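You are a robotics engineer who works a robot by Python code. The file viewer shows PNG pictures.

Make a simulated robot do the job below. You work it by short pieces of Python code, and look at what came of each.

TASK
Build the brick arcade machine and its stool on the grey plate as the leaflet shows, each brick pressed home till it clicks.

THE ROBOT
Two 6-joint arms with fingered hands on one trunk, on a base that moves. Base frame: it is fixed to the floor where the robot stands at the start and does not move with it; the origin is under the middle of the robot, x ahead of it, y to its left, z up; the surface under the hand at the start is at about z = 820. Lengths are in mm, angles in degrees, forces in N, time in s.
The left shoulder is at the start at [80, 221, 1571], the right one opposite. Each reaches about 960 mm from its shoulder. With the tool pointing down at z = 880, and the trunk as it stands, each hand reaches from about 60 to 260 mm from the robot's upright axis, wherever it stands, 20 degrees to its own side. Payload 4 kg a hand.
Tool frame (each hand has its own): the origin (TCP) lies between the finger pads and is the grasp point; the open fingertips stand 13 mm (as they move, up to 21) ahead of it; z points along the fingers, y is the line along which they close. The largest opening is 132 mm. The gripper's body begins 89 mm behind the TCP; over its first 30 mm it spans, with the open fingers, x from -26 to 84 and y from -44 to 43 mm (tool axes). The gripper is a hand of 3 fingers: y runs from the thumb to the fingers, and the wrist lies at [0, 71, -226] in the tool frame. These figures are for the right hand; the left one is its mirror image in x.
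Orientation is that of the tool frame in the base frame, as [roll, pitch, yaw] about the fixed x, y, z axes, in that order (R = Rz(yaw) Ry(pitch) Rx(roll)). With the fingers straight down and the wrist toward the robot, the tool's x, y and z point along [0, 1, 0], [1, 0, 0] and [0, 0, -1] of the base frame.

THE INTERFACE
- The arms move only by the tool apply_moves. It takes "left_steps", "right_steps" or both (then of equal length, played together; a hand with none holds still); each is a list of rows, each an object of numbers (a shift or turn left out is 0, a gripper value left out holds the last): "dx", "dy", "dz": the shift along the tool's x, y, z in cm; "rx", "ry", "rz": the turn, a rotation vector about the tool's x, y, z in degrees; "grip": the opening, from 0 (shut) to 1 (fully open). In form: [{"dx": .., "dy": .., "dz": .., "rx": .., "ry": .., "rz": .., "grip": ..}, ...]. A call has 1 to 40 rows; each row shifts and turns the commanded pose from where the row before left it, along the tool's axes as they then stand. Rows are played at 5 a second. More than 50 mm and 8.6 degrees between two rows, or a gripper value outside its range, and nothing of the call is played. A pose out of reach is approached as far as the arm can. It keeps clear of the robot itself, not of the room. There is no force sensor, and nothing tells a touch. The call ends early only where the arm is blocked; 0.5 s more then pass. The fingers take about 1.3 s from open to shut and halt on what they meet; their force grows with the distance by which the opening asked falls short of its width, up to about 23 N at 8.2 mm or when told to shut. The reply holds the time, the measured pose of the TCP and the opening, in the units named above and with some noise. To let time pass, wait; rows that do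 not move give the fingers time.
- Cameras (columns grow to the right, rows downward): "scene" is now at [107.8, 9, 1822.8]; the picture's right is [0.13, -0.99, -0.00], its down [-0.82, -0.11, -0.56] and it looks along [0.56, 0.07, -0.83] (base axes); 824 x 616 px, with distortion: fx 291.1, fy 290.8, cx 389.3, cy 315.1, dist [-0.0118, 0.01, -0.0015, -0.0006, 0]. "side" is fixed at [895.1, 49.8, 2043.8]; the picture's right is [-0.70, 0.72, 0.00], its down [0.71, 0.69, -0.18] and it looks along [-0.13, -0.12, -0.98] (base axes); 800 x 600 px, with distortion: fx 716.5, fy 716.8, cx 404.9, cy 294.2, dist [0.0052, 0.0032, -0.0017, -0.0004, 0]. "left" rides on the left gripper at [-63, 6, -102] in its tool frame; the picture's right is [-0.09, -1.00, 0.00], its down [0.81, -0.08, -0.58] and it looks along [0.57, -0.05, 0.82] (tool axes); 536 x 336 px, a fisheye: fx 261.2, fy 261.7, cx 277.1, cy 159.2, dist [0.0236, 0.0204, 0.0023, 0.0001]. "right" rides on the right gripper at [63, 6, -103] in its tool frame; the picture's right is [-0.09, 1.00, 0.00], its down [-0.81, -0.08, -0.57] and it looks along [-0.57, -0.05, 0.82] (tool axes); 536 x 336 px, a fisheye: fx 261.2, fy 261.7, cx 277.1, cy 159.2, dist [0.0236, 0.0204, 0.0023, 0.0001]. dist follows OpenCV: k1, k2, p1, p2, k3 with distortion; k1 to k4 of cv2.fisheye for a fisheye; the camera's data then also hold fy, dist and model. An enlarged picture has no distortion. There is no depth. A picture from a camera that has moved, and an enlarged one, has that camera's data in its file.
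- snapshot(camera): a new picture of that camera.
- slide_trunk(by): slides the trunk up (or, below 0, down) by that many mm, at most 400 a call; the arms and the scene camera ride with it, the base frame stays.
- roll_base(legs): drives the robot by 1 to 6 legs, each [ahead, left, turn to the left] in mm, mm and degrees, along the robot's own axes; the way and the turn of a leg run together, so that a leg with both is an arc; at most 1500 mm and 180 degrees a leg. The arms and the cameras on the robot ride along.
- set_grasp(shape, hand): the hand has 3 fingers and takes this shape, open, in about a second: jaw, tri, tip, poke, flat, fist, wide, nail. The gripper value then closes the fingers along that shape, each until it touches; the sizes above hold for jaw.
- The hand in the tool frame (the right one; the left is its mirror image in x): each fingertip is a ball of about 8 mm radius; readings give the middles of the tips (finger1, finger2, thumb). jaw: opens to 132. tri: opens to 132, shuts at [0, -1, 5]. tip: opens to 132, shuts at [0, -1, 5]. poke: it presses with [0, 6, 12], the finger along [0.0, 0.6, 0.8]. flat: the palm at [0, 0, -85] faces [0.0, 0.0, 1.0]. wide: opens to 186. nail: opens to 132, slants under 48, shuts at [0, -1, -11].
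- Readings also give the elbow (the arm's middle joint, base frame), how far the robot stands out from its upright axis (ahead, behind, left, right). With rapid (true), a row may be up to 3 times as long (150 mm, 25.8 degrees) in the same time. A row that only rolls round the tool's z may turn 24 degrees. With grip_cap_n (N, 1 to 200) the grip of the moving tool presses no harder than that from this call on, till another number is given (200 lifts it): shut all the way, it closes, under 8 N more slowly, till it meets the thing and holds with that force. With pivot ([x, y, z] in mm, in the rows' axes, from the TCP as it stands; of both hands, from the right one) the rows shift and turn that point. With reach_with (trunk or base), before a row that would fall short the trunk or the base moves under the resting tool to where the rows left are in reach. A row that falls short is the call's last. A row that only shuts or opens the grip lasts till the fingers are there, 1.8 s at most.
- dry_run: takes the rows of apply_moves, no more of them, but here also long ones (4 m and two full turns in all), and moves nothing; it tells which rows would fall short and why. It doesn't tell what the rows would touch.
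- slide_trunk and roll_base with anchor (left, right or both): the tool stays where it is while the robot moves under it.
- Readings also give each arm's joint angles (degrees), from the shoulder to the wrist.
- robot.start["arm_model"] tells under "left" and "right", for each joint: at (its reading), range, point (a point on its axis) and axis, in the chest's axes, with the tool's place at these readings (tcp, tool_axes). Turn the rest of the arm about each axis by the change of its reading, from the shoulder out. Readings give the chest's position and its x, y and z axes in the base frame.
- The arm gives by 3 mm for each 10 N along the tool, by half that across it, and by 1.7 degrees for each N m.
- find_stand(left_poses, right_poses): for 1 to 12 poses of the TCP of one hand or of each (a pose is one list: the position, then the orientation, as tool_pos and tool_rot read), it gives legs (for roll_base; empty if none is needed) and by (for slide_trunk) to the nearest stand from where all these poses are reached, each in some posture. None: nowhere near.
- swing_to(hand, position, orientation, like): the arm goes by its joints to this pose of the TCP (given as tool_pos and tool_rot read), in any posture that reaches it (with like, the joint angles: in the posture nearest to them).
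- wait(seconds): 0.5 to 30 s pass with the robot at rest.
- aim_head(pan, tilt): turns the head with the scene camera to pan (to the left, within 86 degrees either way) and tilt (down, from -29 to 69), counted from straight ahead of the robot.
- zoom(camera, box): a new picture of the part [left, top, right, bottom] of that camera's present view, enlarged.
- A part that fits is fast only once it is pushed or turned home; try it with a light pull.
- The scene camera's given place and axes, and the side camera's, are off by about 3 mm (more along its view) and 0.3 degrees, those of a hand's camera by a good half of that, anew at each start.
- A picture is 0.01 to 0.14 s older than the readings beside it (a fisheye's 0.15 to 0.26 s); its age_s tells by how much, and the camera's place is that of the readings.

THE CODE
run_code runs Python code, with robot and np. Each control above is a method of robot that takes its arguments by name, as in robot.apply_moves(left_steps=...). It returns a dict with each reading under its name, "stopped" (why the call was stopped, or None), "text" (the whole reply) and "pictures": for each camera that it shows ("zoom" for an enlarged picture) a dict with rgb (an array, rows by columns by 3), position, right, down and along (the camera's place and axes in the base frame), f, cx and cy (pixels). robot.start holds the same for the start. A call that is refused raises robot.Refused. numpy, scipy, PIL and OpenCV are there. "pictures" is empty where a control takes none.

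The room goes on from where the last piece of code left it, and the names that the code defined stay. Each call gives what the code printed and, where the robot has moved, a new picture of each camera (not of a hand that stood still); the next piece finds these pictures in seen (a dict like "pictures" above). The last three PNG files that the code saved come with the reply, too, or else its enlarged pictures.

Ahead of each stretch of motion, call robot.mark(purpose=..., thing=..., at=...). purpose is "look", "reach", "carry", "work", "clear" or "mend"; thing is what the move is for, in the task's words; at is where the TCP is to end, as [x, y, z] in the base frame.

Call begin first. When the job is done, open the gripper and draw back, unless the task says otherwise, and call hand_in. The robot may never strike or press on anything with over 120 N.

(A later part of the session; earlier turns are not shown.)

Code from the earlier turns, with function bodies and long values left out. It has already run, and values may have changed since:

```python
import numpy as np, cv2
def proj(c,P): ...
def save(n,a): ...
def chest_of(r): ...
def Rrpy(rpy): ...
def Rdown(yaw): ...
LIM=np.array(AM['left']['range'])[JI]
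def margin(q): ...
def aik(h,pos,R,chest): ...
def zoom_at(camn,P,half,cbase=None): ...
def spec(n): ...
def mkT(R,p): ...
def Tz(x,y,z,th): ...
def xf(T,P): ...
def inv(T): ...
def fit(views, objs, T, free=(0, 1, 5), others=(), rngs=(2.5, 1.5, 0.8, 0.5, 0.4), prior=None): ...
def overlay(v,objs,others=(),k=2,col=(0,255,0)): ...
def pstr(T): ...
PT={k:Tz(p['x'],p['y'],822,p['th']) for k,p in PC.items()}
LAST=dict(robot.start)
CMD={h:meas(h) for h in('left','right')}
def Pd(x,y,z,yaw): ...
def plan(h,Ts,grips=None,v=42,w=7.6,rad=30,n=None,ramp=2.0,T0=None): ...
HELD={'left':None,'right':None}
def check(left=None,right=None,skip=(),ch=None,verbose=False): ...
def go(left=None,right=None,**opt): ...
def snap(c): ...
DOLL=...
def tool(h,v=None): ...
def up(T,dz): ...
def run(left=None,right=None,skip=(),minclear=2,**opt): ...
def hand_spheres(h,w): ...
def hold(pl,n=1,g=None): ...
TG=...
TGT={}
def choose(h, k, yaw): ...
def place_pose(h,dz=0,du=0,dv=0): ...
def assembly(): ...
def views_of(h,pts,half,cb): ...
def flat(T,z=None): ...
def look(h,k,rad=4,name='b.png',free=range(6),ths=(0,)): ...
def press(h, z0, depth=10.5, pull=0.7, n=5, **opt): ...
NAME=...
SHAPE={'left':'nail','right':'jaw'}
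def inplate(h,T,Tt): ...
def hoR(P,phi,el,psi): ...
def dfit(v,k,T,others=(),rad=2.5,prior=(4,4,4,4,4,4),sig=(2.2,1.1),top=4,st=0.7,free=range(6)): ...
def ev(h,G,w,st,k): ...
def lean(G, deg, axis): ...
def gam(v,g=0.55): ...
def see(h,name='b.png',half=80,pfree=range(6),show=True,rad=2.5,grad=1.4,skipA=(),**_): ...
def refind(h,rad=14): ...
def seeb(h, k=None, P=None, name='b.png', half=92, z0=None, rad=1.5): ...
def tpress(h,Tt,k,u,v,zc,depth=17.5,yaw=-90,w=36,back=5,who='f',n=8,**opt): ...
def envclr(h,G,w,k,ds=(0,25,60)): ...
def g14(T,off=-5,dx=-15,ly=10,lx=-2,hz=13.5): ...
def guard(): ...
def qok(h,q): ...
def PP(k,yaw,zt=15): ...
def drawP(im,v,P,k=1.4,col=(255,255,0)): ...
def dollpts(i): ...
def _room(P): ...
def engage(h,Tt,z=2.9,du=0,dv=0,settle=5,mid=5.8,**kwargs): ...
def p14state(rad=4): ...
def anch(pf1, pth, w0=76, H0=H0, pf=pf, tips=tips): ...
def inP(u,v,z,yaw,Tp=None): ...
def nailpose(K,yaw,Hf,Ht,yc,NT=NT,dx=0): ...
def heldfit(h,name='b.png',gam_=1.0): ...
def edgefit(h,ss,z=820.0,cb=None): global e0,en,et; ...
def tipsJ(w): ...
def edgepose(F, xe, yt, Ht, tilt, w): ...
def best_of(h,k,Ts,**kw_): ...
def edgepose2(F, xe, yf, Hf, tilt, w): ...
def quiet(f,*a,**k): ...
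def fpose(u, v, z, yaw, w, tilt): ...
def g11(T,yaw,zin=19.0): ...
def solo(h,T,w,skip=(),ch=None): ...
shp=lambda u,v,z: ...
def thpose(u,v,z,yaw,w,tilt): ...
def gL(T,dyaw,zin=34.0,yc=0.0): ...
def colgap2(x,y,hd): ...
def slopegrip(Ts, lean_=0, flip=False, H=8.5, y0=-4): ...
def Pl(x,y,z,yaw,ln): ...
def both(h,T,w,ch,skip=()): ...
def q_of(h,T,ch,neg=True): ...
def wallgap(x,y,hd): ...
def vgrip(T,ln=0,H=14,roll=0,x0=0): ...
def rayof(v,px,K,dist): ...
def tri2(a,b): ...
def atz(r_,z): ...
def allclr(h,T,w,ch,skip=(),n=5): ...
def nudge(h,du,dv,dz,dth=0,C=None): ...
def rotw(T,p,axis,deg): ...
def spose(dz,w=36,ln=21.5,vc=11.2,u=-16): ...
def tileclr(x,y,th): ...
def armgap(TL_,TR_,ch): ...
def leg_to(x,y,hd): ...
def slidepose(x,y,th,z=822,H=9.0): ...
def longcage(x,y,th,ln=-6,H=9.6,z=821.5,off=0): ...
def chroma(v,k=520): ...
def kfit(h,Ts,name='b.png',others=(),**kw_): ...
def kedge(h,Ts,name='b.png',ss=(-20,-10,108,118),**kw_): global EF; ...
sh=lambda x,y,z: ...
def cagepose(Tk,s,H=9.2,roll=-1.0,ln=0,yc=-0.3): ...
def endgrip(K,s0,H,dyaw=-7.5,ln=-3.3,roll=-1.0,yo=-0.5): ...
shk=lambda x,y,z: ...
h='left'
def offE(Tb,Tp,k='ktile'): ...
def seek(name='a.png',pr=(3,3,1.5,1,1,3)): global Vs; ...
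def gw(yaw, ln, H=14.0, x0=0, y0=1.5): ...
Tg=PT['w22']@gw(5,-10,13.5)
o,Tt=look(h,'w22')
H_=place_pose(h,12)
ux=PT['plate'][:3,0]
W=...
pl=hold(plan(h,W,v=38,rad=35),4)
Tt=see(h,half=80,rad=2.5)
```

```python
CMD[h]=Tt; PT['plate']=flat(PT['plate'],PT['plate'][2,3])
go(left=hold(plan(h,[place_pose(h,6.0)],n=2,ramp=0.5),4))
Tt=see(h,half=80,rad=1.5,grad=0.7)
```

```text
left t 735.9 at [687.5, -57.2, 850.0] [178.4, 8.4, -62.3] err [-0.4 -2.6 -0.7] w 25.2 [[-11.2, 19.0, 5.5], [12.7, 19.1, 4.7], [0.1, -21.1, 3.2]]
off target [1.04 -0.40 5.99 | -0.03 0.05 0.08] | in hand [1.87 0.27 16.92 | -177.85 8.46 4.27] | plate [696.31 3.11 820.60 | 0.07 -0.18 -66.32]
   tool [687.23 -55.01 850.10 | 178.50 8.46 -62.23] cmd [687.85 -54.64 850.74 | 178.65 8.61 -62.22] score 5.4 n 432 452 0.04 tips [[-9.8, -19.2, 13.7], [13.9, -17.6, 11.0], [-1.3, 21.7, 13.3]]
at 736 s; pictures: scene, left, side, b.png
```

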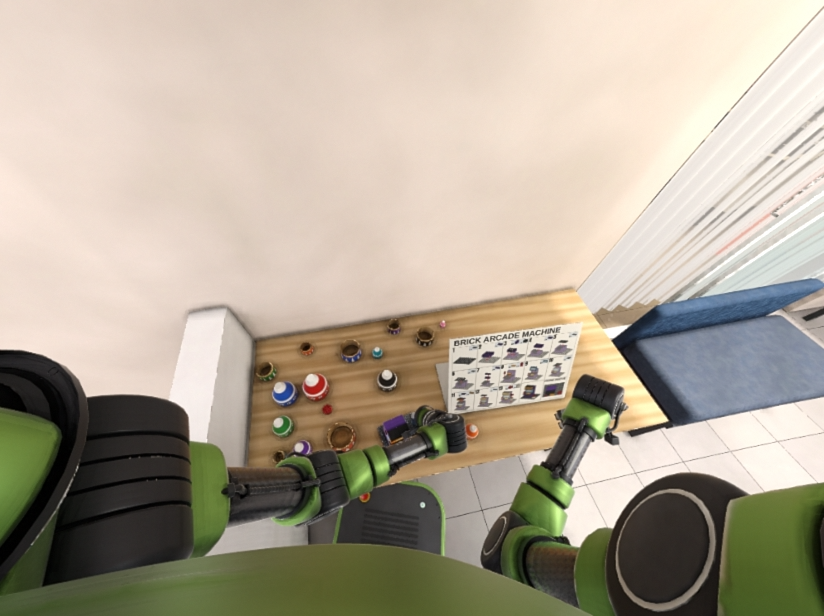

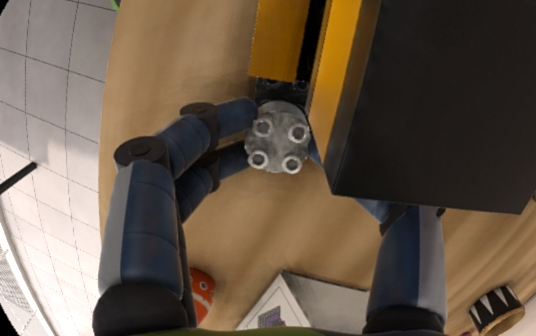

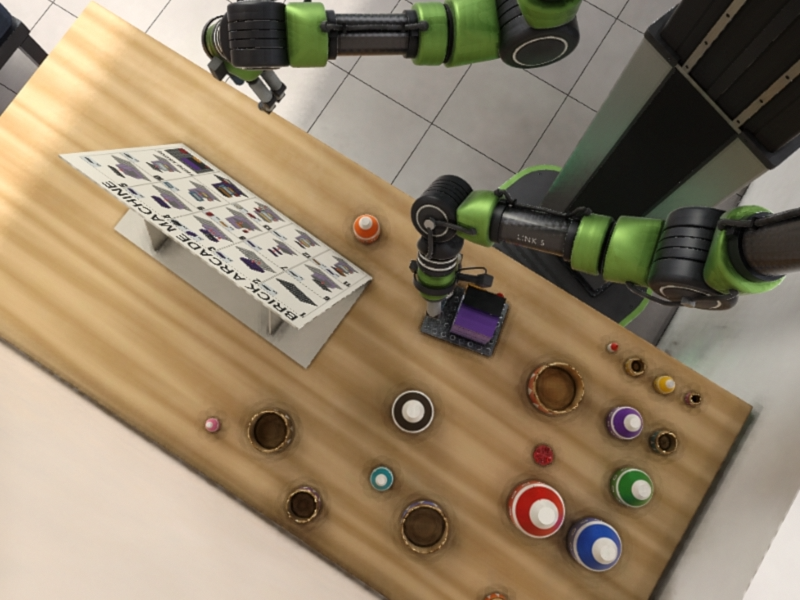

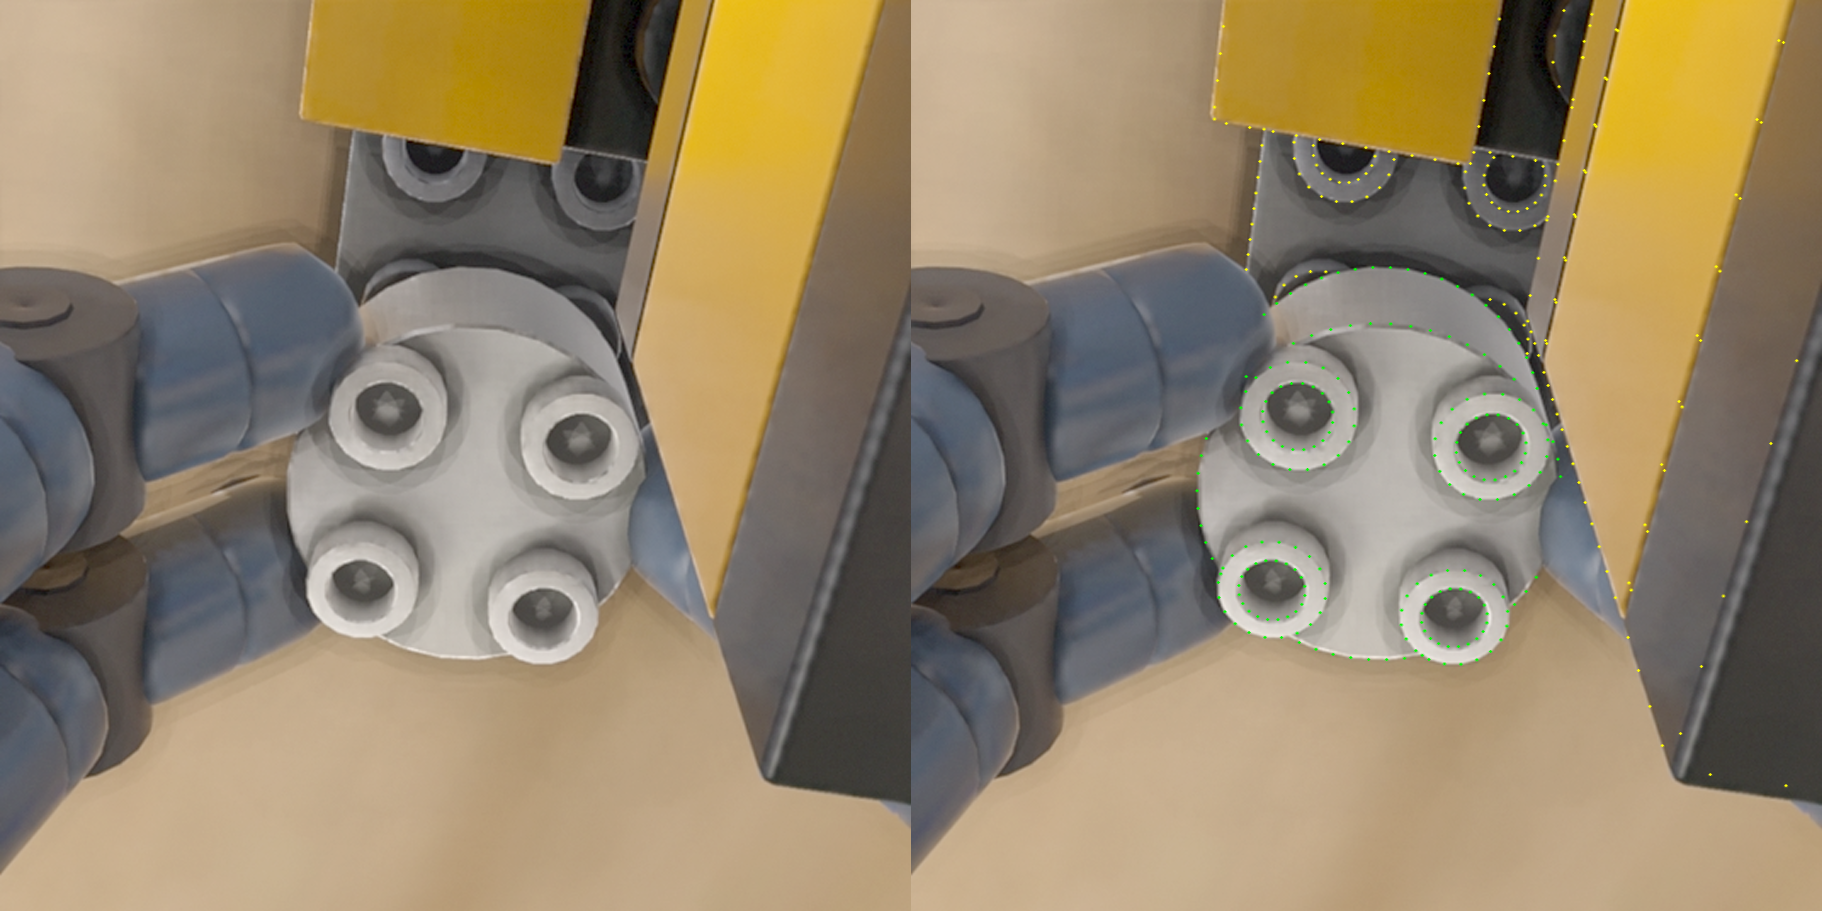

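```python
CMD[h]=Tt
A_=nudge(h,-0.9,0.35,-0.8); B_=nudge(h,-0.9,0.35,-3.0)
go(left=hold(hold([(A_,None)],2)+plan(h,[B_],n=2,ramp=0.5,T0=A_),4))
Tt=see(h,half=80,rad=1.5,grad=0.7)
```

```text
left t 737.8 at [687.7, -54.1, 848.4] [178.4, 8.5, -62.3] err [ 0.5 -0.1  1.3] w 25.2 [[-11.2, 19.0, 5.5], [12.7, 19.1, 4.7], [0.1, -21.1, 3.2]]
off target [-0.52 0.14 5.09 | -0.50 1.69 0.62] | in hand [1.82 0.18 16.77 | -177.59 8.26 4.12] | plate [698.81 1.66 820.01 | 0.85 -1.58 -66.69]
   tool [688.93 -54.64 849.17 | 178.50 8.49 -62.18] cmd [687.18 -54.05 847.10 | 178.50 8.46 -62.23] score 5.18 n 303 413 0.15 tips [[-9.9, -19.1, 13.6], [13.8, -17.6, 10.9], [-1.3, 21.7, 13.0]]
at 738 s; pictures: scene, side, b.png
```

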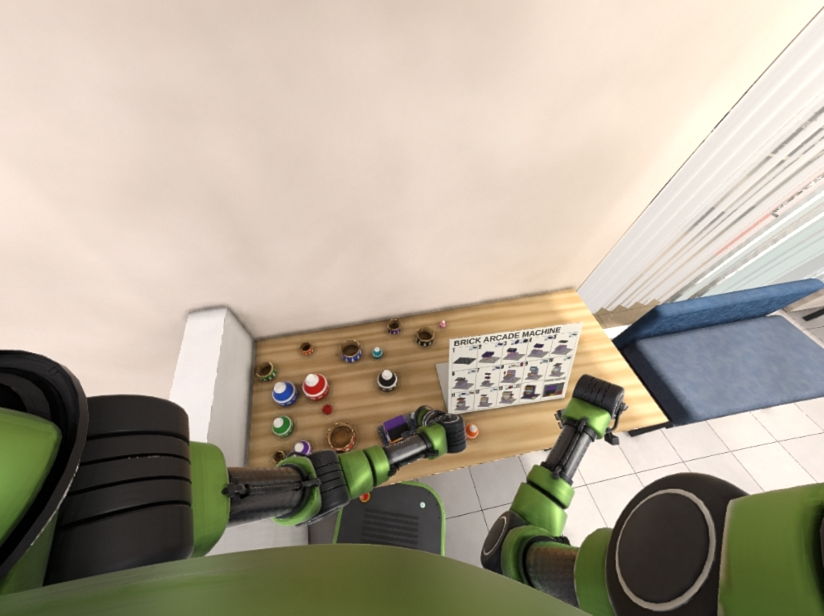

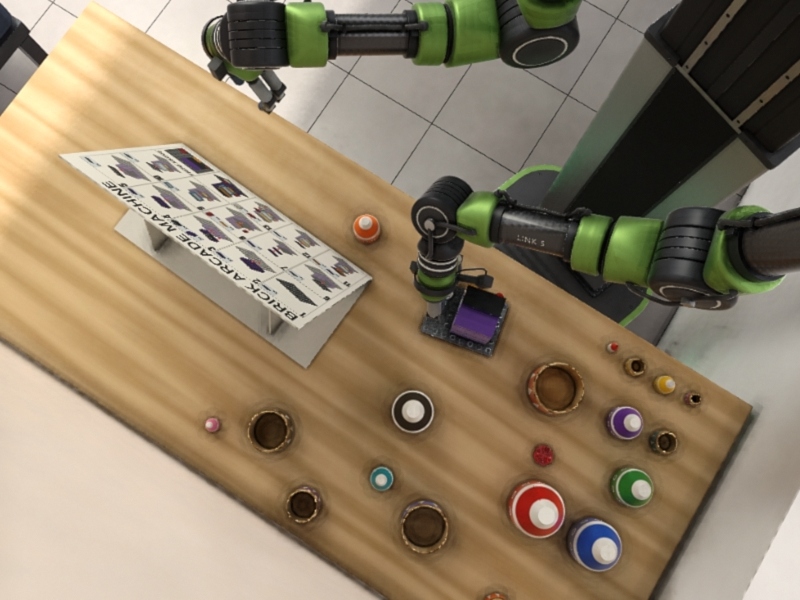

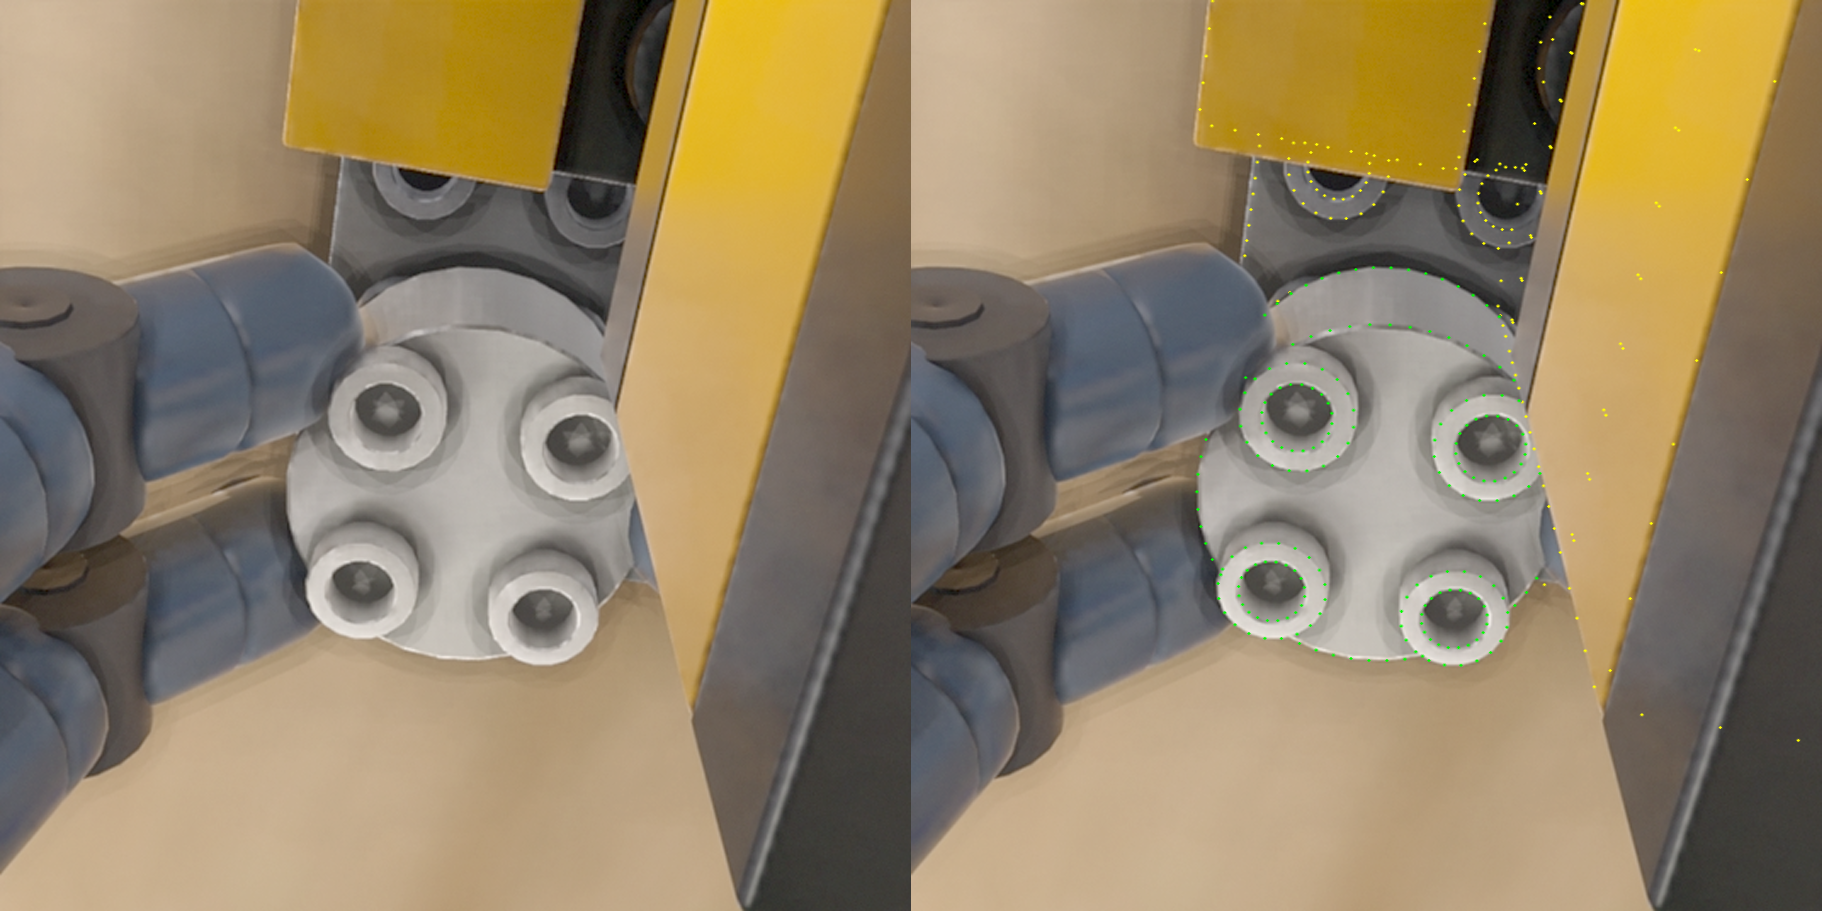

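```python
def seem(h,name='b.png',half=80,inits=((0,0,3.5),(-1,0,4.2),(1,0,4.2),(0,1,4.2),(0,-1,4.2)),grad=0.7,skipA=()):
    cb=snap(h); Tt=tool(h,cb); k,G=HELD[h]; Tb=Tt@G; c=xf(Tb,[0,0,spec(k)[2]/2])
    V=views_of(h,[c],half,cb); Vw=views_of(h,[c],150,cb); Vw[0]['w']=1.5; vg=gam(V[0]); A=[a for a in assembly() if a[0] not in skipA]
    Tb,sc=dfit(vg,k,Tb,rad=grad,top=2,prior=(3,3,3,3,3,3)); R=[]; Pf=flat(PT['plate'])
    for d in inits:
        T0=mkT(Pf[:3,:3],Tb[:3,3]-Pf[:3,:3]@(np.array(TG[k][:3])+d))
        Tp,ip=fit(V+Vw,A,T0,free=(0,1,2,5),rngs=(1.2,0.8,0.5),others=[(k,Tb)],prior=(3,3,3,0.4,0.4,3))
        Tp,ip=fit(V+Vw,A,Tp,free=range(6),rngs=(0.5,0.35,0.3,0.25),others=[(k,Tb)],prior=(3,3,3,0.4,0.4,3)); R.append((ip['n']-200*ip['med'],Tp,ip))
    R.sort(key=lambda a:-a[0])
    for _,Tp,ip in R[:3]: print('  ',pstr(offE(Tb,Tp,k)),ip['n'],ip['nvis'],ip['med'])
    _,Tp,ip=R[0]; HELD[h]=(k,inv(Tt)@Tb); PT['plate']=Tp; E=offE(Tb,Tp,k)
    print('off target',pstr(E),'| in hand',pstr(HELD[h][1]),'| plate',pstr(Tp)); print('   tool',pstr(Tt),'cmd',pstr(CMD[h]),'score',sc[0],'tips',inplate(h,Tb,Tt).tolist())
    AA=[(n,Tp@T) for n,T in A]; a=overlay(vg,[(k,Tb)],AA,k=1.7); b=overlay(vg,AA,[(k,Tb)],k=1.7,col=(255,255,0)); raw=cv2.resize(vg['rgb'],None,fx=1.7,fy=1.7,interpolation=cv2.INTER_CUBIC)
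    save(name,np.hstack([raw,np.where((a!=raw).any(2,keepdims=True),a,b)])); see.V=V+Vw; see.E=E
    return Tt
PT['plate']=Tz(696.5,2.8,821,-66.3)
Tt=seem(h)
```

```text
[-0.18 0.26 3.68 | 0.40 0.26 0.15] 403 416 0.01
   [-0.18 0.26 3.69 | 0.40 0.26 0.15] 403 416 0.01
   [-0.18 0.26 3.69 | 0.40 0.26 0.16] 403 416 0.01
off target [-0.18 0.26 3.68 | 0.40 0.26 0.15] | in hand [1.83 0.13 16.79 | -177.47 8.25 4.09] | plate [697.84 2.24 822.14 | 0.05 -0.13 -66.16]
   tool [688.93 -54.64 849.17 | 178.50 8.49 -62.18] cmd [687.18 -54.05 847.10 | 178.50 8.46 -62.23] score 5.17 tips [[-9.9, -19.2, 13.7], [13.8, -17.7, 11.0], [-1.3, 21.6, 13.0]]
at 738 s; pictures: b.png
```

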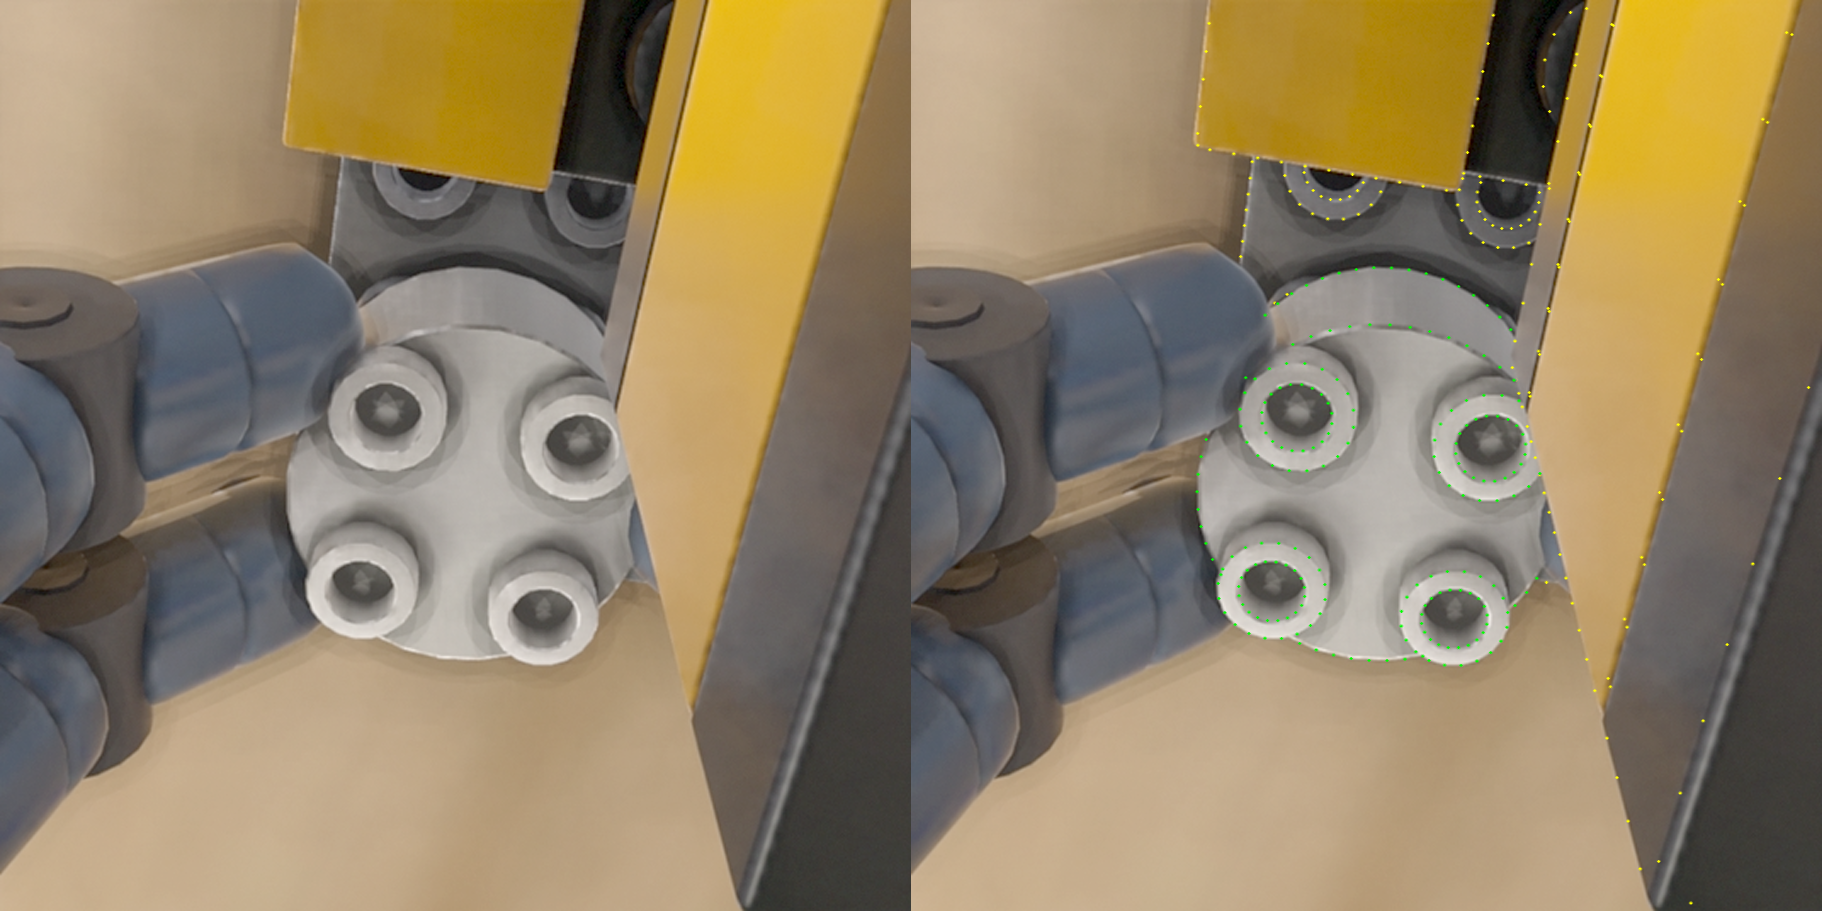

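```python
r=press(h,3.0,depth=9.5,pull=0.7,grip_cap_n=21)
Tt=seem(h,inits=((0,0,0),(0,0,1.5),(0,0,3.5),(1,0,0),(-1,0,0)),grad=1.4)
```

```text
left t 740.9 at [687.0, -54.8, 845.7] [178.4, 8.4, -62.3] err [-0.2 -0.8  0.9] w 27.2 [[-11.5, 18.4, 3.7], [12.7, 19.1, 4.7], [0.1, -19.4, 2.9]]
   [-0.11 0.32 0.34 | 0.58 0.33 -0.01] 397 421 0.02
   [-0.11 0.32 0.33 | 0.58 0.33 -0.01] 397 421 0.02
   [-0.10 0.32 0.31 | 0.58 0.33 -0.02] 397 421 0.02
off target [-0.11 0.32 0.34 | 0.58 0.33 -0.01] | in hand [1.74 0.24 16.15 | -177.37 8.16 4.32] | plate [697.14 2.11 820.55 | -0.09 -0.22 -66.22]
   tool [688.35 -54.70 843.74 | 178.46 8.41 -62.18] cmd [687.18 -54.05 844.80 | 178.50 8.46 -62.23] score 4.99 tips [[-9.9, -18.4, 14.9], [13.9, -17.5, 10.4], [-1.2, 20.1, 12.7]]
at 741 s; pictures: scene, left, side, b.png
```

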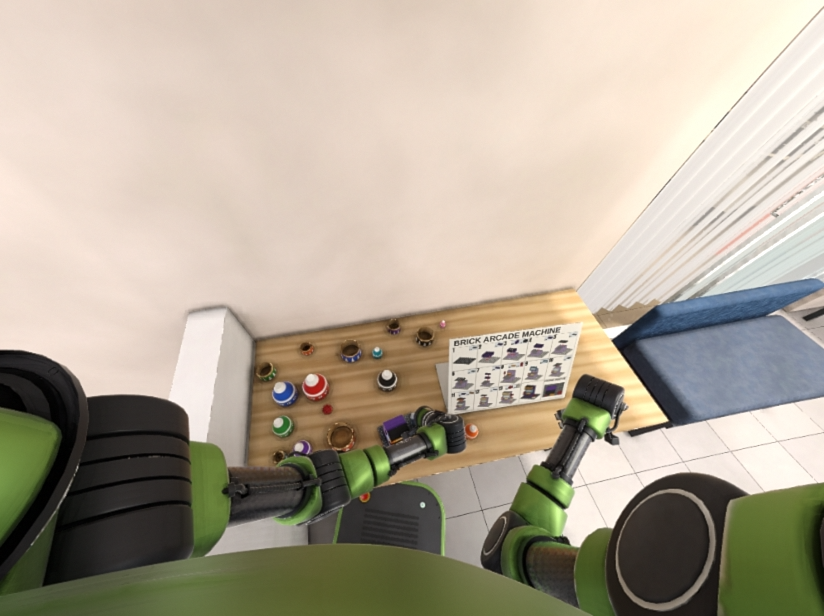

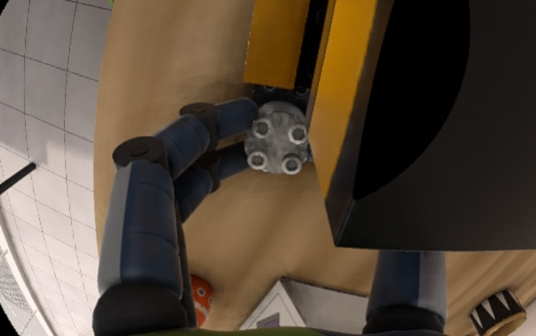

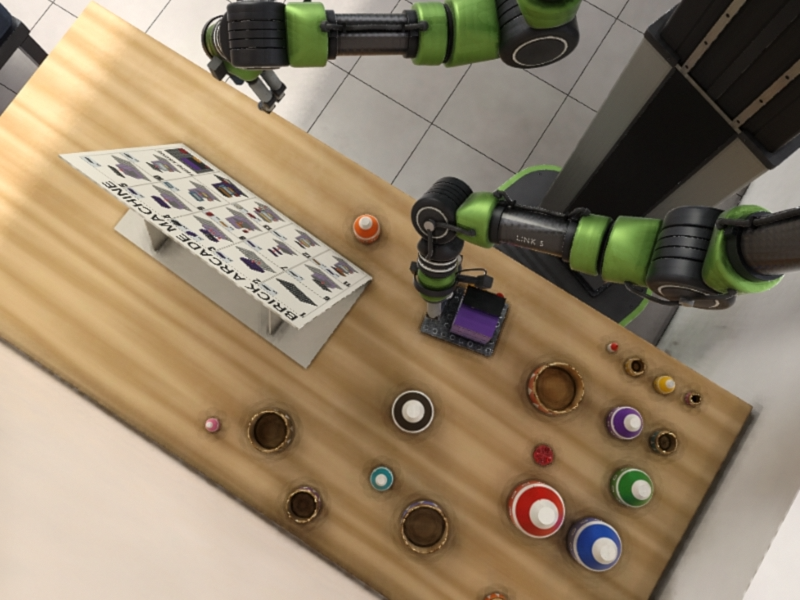

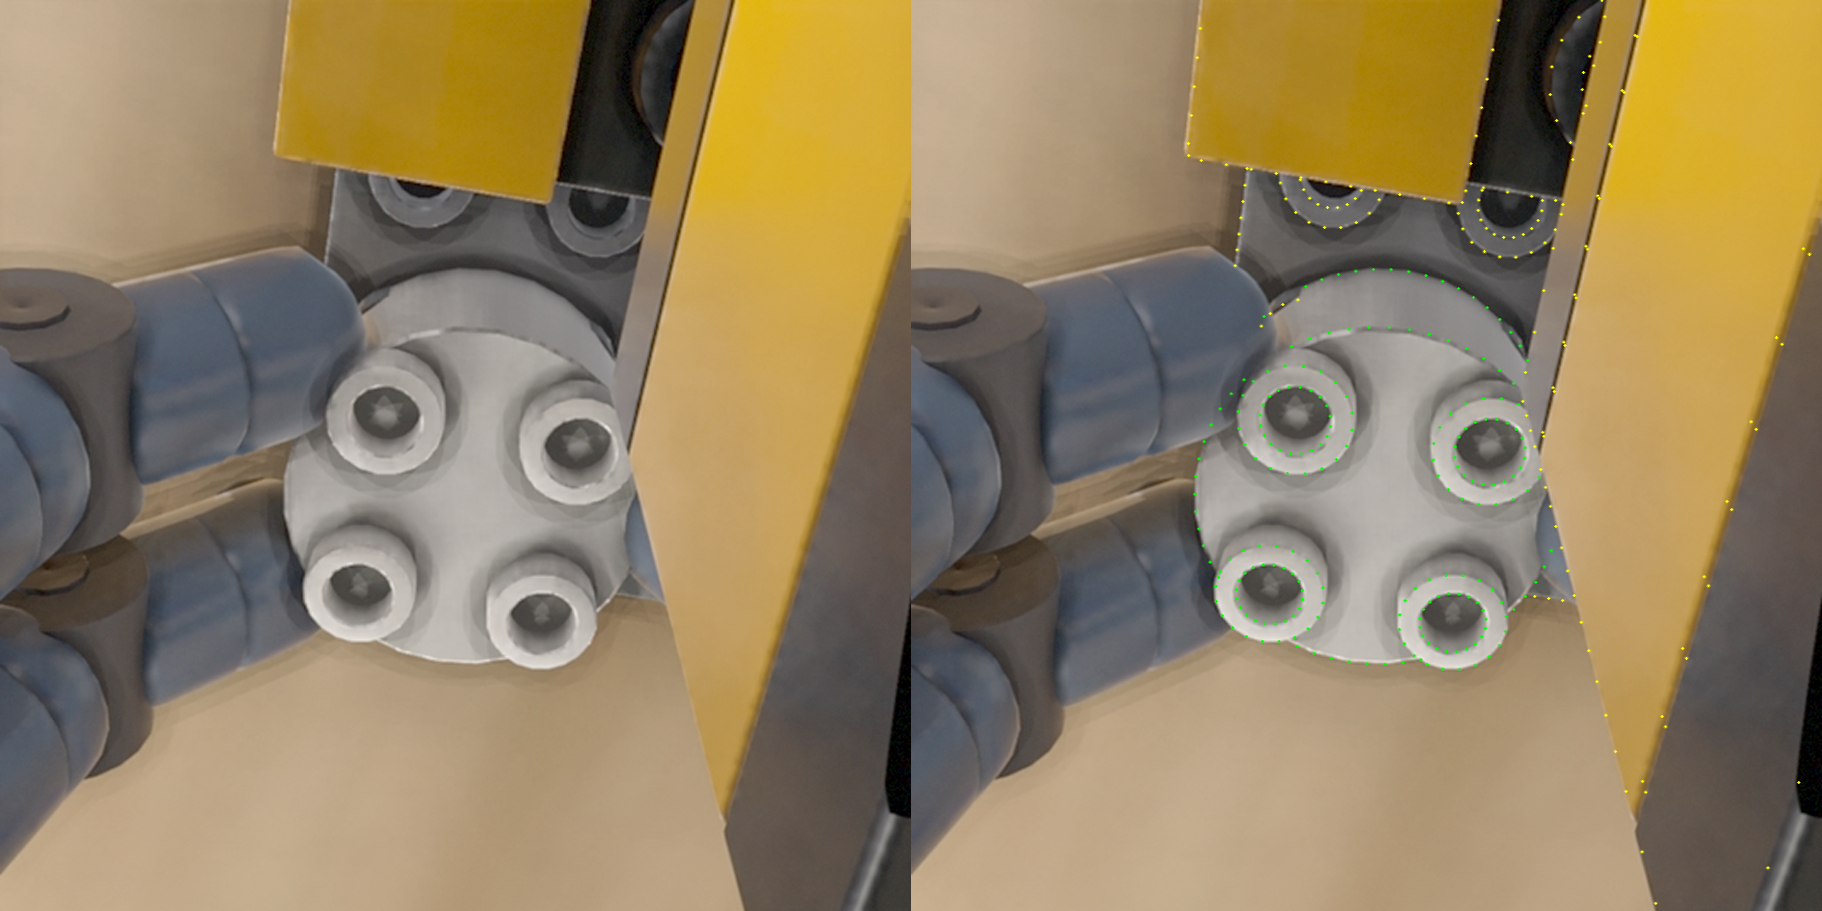

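```python
import linecache,re
keys=sorted([k for k in linecache.cache if re.match(r'code\d+',k)],key=lambda s:int(re.findall(r'\d+',s)[0]))
print(keys[-3:])
hits=[k for k in keys if 'k44' in ''.join(linecache.cache[k][2])]
print(hits)
idx=[k for k in keys if "shape='nail'" in ''.join(linecache.cache[k][2])]; print(idx)
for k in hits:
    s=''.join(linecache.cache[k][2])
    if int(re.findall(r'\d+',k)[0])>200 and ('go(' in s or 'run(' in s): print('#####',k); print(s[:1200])
```

```text
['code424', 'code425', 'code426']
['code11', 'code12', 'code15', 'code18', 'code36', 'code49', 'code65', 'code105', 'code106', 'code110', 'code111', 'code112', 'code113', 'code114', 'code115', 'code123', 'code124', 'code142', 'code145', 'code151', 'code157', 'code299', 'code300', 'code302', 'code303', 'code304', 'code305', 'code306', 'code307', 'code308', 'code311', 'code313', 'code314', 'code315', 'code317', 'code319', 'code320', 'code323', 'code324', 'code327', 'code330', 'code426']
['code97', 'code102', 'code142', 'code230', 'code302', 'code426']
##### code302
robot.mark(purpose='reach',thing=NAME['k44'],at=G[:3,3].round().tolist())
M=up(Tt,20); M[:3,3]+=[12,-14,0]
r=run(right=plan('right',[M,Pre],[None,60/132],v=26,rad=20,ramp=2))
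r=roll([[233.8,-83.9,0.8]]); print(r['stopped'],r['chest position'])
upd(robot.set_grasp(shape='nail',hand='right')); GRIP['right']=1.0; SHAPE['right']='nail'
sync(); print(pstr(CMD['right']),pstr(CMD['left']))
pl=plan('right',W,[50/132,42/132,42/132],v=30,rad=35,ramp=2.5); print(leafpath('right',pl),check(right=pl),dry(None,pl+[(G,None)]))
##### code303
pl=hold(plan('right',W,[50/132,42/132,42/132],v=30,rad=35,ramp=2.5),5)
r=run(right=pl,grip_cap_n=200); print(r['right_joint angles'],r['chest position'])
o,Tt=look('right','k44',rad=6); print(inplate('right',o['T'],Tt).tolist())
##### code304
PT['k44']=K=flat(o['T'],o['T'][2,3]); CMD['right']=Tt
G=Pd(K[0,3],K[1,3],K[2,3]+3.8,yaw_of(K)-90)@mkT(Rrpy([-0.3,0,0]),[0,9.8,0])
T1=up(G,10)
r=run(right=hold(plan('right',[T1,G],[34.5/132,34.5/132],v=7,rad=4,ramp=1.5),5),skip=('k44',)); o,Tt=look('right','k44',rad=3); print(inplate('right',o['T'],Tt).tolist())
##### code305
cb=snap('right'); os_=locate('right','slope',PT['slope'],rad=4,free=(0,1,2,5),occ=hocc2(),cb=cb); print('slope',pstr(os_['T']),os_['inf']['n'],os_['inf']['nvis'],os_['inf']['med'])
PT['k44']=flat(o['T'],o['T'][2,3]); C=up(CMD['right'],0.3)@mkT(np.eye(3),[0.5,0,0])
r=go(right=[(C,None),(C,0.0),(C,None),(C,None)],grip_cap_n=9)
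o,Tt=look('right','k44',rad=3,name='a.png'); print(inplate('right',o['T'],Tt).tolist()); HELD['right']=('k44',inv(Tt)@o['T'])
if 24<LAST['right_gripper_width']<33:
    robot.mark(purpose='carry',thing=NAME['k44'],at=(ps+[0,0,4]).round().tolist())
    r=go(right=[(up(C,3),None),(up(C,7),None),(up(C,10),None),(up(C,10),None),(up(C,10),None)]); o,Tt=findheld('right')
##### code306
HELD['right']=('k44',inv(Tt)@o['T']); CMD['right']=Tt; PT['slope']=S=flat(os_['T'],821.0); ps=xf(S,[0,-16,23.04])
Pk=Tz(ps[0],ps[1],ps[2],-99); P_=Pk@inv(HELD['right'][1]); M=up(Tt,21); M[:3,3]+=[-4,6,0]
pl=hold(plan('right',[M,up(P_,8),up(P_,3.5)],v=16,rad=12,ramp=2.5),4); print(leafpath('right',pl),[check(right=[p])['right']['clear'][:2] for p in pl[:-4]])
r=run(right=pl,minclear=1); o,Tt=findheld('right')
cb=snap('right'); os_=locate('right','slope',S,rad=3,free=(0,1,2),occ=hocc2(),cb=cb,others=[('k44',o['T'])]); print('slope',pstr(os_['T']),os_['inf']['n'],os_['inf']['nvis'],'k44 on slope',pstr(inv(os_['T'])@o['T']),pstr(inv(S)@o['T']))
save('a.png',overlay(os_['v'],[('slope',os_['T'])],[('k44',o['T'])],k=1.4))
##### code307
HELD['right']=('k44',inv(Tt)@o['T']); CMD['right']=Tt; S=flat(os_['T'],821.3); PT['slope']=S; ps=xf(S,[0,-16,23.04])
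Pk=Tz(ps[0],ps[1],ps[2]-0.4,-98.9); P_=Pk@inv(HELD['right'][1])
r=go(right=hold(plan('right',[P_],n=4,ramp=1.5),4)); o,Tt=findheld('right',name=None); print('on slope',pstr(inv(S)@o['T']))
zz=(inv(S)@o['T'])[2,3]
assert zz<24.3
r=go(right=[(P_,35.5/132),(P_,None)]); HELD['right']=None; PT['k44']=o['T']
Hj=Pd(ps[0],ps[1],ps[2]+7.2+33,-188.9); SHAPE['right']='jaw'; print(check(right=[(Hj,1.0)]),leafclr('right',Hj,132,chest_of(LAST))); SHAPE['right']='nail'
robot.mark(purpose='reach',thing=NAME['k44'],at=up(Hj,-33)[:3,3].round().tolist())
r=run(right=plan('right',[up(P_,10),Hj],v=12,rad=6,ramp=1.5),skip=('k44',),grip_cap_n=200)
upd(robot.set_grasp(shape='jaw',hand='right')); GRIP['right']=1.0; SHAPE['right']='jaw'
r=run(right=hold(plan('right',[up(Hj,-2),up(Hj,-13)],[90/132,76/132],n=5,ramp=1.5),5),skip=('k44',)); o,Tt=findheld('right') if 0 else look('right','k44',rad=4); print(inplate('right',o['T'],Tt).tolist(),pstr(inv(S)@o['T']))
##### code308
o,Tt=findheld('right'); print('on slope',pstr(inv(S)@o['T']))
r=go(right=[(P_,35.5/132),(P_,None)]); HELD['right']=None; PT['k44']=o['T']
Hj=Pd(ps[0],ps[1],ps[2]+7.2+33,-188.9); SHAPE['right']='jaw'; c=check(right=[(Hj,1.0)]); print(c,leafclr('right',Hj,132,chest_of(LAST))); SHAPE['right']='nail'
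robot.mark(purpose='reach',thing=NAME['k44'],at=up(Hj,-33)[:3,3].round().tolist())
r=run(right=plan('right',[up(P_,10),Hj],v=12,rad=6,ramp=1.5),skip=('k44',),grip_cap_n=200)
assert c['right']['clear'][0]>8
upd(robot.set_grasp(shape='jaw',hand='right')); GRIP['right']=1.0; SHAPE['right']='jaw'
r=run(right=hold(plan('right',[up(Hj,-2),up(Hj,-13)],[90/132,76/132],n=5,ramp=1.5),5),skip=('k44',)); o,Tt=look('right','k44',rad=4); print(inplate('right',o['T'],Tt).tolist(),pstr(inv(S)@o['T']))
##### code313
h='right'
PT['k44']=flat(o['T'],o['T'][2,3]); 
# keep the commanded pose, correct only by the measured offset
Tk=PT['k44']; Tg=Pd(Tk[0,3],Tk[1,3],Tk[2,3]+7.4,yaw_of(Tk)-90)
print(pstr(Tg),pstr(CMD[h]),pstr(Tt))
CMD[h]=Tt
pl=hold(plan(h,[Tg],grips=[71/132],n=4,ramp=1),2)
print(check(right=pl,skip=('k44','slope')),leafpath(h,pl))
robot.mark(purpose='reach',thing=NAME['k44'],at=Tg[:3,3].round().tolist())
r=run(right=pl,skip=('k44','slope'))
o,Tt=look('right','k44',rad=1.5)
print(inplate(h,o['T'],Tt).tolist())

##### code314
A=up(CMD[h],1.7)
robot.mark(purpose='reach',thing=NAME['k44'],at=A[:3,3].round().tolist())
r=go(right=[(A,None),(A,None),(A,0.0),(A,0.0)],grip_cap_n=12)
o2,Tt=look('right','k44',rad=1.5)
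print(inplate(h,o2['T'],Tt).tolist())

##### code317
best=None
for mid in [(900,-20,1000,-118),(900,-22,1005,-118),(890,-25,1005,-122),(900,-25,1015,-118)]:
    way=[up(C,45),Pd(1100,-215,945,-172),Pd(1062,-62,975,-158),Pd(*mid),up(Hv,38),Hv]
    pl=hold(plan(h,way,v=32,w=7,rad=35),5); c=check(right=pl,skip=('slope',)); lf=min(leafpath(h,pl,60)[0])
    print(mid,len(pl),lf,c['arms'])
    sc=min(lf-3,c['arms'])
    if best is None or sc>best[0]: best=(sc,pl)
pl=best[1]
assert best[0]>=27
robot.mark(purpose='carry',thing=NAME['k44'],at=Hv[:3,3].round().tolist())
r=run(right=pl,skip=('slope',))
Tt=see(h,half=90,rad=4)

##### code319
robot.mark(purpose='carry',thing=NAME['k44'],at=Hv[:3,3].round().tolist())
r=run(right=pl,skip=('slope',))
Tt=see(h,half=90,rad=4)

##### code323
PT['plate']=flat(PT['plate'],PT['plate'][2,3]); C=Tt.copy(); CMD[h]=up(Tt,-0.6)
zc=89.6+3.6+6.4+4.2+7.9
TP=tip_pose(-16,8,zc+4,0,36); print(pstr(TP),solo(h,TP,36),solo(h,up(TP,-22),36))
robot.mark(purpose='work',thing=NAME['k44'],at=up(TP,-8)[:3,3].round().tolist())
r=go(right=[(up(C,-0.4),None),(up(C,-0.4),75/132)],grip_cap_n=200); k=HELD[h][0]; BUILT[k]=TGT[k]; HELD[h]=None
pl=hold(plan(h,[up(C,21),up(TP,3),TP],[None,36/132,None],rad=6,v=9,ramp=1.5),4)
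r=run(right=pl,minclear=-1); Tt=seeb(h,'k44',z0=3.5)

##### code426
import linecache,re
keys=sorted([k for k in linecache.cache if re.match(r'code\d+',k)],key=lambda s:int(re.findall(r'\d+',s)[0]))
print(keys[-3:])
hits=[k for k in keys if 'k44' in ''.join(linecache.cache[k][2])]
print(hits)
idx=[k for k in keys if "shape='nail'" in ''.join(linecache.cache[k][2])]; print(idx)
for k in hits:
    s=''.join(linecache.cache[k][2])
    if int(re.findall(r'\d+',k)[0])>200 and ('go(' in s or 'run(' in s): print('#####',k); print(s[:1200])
at 741 s; pictures: none, as the robot has not moved
```

```python
Tt=tool(h); S=hand_spheres(h,27); P=xf(Tt,S[:,:3])
ims=[]
for cam,half in (('side',50),('scene',28)):
    v=zoom_at(cam,P[24],half); im=v['rgb'].copy(); im=np.clip(255*(im/255.)**0.6,0,255).astype(np.uint8).copy()
    for j in (24,25):
        uv=proj(v,P[j]); rr=S[j,3]*v['f']/np.linalg.norm(P[j]-v['position']); cv2.circle(im,tuple(np.round(uv).astype(int).tolist()),int(rr),(255,255,0),1)
    uv=proj(v,xf(Tt,[-63,6,-102])); cv2.circle(im,tuple(np.round(uv).astype(int).tolist()),3,(255,0,0),-1)
    ims.append(cv2.resize(im,(800,600)))
# the other hand's camera as seen from the side
TR_=tool('right'); PR=xf(TR_,hand_spheres('right',39)[:,:3]); v=zoom_at('side',PR[24],50); im=np.clip(255*(v['rgb']/255.)**0.6,0,255).astype(np.uint8).copy()
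for j in (24,25):
    uv=proj(v,PR[j]); rr=S[j,3]*v['f']/np.linalg.norm(PR[j]-v['position']); cv2.circle(im,tuple(np.round(uv).astype(int).tolist()),int(rr),(255,255,0),1)
ims.append(cv2.resize(im,(800,600)))
save('a.png',np.hstack(ims[:2]))
print(allclr(h,Tt,27,chest_of(LAST),skip=('w22','plate')))
SHAPE[h]='nail'
for ln in (0,-2,-4):
  for ro in (0,-2,2):
    T=PT['plate']@Tz(48,-32,25.6+3.5,0)@mkT(Rdown(0)@Rrpy([ro,ln,0]),[0,0,3.4]); print(ln,ro,allclr(h,T,18,chest_of(LAST),skip=('w22','plate'),n=3))
SHAPE[h]='jaw'
```

```text
[(6.1, 'ktile', 'cam', 24), (9.6, 'o14', 'cam', 24), (18.7, 'slope', 'cam', 24), (19.8, 'k34', 'fing', 4), (21.1, 'p14R', 'fing', 14)]
0 0 [(6.3, 'ktile', 'cam', 24), (9.6, 'o14', 'cam', 24), (12.1, 'k34', 'fing', 1)]
0 -2 [(5.6, 'ktile', 'cam', 24), (8.5, 'o14', 'cam', 24), (12.0, 'k34', 'fing', 1)]
0 2 [(7.4, 'ktile', 'cam', 24), (11.0, 'o14', 'cam', 24), (12.2, 'k34', 'fing', 1)]
-2 0 [(8.6, 'ktile', 'cam', 24), (12.1, 'o14', 'cam', 24), (12.5, 'k34', 'fing', 1)]
-2 -2 [(8.0, 'ktile', 'cam', 24), (11.1, 'o14', 'cam', 24), (12.4, 'k34', 'fing', 1)]
-2 2 [(9.6, 'ktile', 'cam', 24), (12.5, 'k34', 'fing', 1), (13.4, 'o14', 'cam', 24)]
-4 0 [(10.7, 'ktile', 'cam', 24), (12.9, 'k34', 'fing', 1), (14.0, 'otile', 'fing', 1)]
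-4 -2 [(10.2, 'ktile', 'cam', 24), (12.9, 'k34', 'fing', 1), (13.3, 'o14', 'cam', 24)]
-4 2 [(11.6, 'ktile', 'cam', 24), (12.9, 'k34', 'fing', 1), (14.1, 'otile', 'fing', 1)]
at 741 s; pictures: a.png
```

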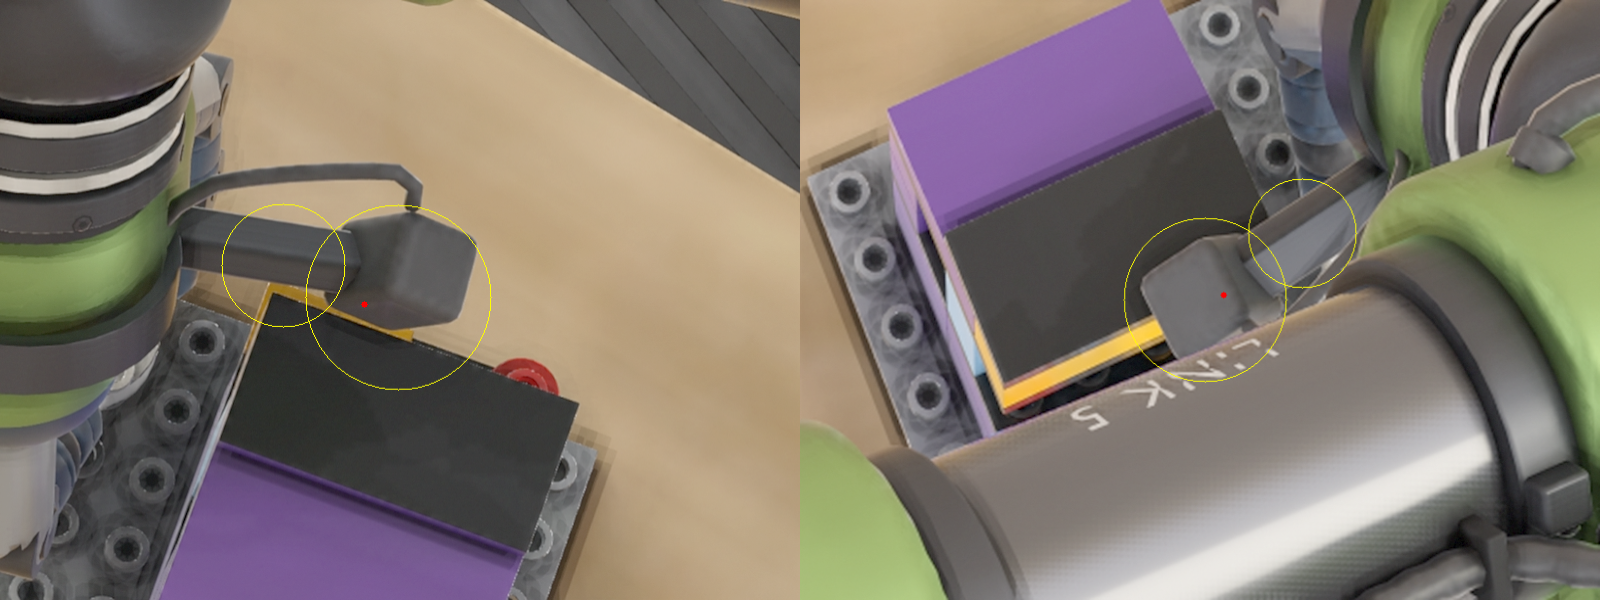

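```python
ch=chest_of(LAST); print(LIM)
SHAPE[h]='nail'; Kr=PT['r22']
for yaw in (-38.6,-128.6,51.4,141.4):
    T=Pd(Kr[0,3],Kr[1,3],825.5,yaw); s=aik(h,T[:3,3],T[:3,:3],ch)
    print(yaw,allclr(h,T,18,ch,skip=('r22',),n=2),[(np.round(x[0]).tolist(),round(margin(x[0]))) for x in s] if s else None)
SHAPE[h]='jaw'
v=zoom_at('side',[810,280,850],70); im=v['rgb'].copy()
for i in (5,4,9):
    x,y,r_,hh,c=DOLL[i]
    for t in np.linspace(0,1,3):
        rr,zz=(r_*(1-0.7*t),hh*(0.42+0.58*t)) if c else (r_,hh)
        a=np.linspace(0,2*np.pi,60); uv=proj(v,np.c_[x+rr*np.cos(a),y+rr*np.sin(a),np.full(60,822+zz)])
        for p in uv: cv2.circle(im,tuple(np.round(p).astype(int).tolist()),1,(0,255,0),-1)
save('a.png',im)
```

```text
[[-107.  107.]
 [ -66.  124.]
 [   2.  147.]
 [-164.  164.]
 [-115.  115.]
 [-172.  172.]]
-38.6 [(-12.5, 'doll5', 'fing', 14), (3.8, 'doll9', 'fing', 13)] [([-4.0, -13.0, 81.0, -44.0, -56.0, -96.0], 53), (431.0, -324), (477.0, -370), (0.0, -2)]
-128.6 [(8.2, 'doll5', 'cam', 24), (41.0, 'doll9', 'fing', 12)] [([19.0, -14.0, 82.0, 42.0, -48.0, 106.0], 52), (422.0, -315), (477.0, -370), (-0.0, -2)]
51.4 [(16.6, 'doll5', 'fing', 12), (52.2, 'doll9', 'fing', 14)] [([1.0, 2.0, 66.0, -21.0, -102.0, -31.0], 13), (527.0, -420), (477.0, -370), (0.0, -2)]
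141.4 [(-13.5, 'doll5', 'fing', 13), (8.6, 'doll9', 'fing', 14)] [([17.0, 1.0, 68.0, 26.0, -100.0, 38.0], 15), (519.0, -412), (477.0, -370), (-0.0, -2)]
at 741 s; pictures: a.png
```

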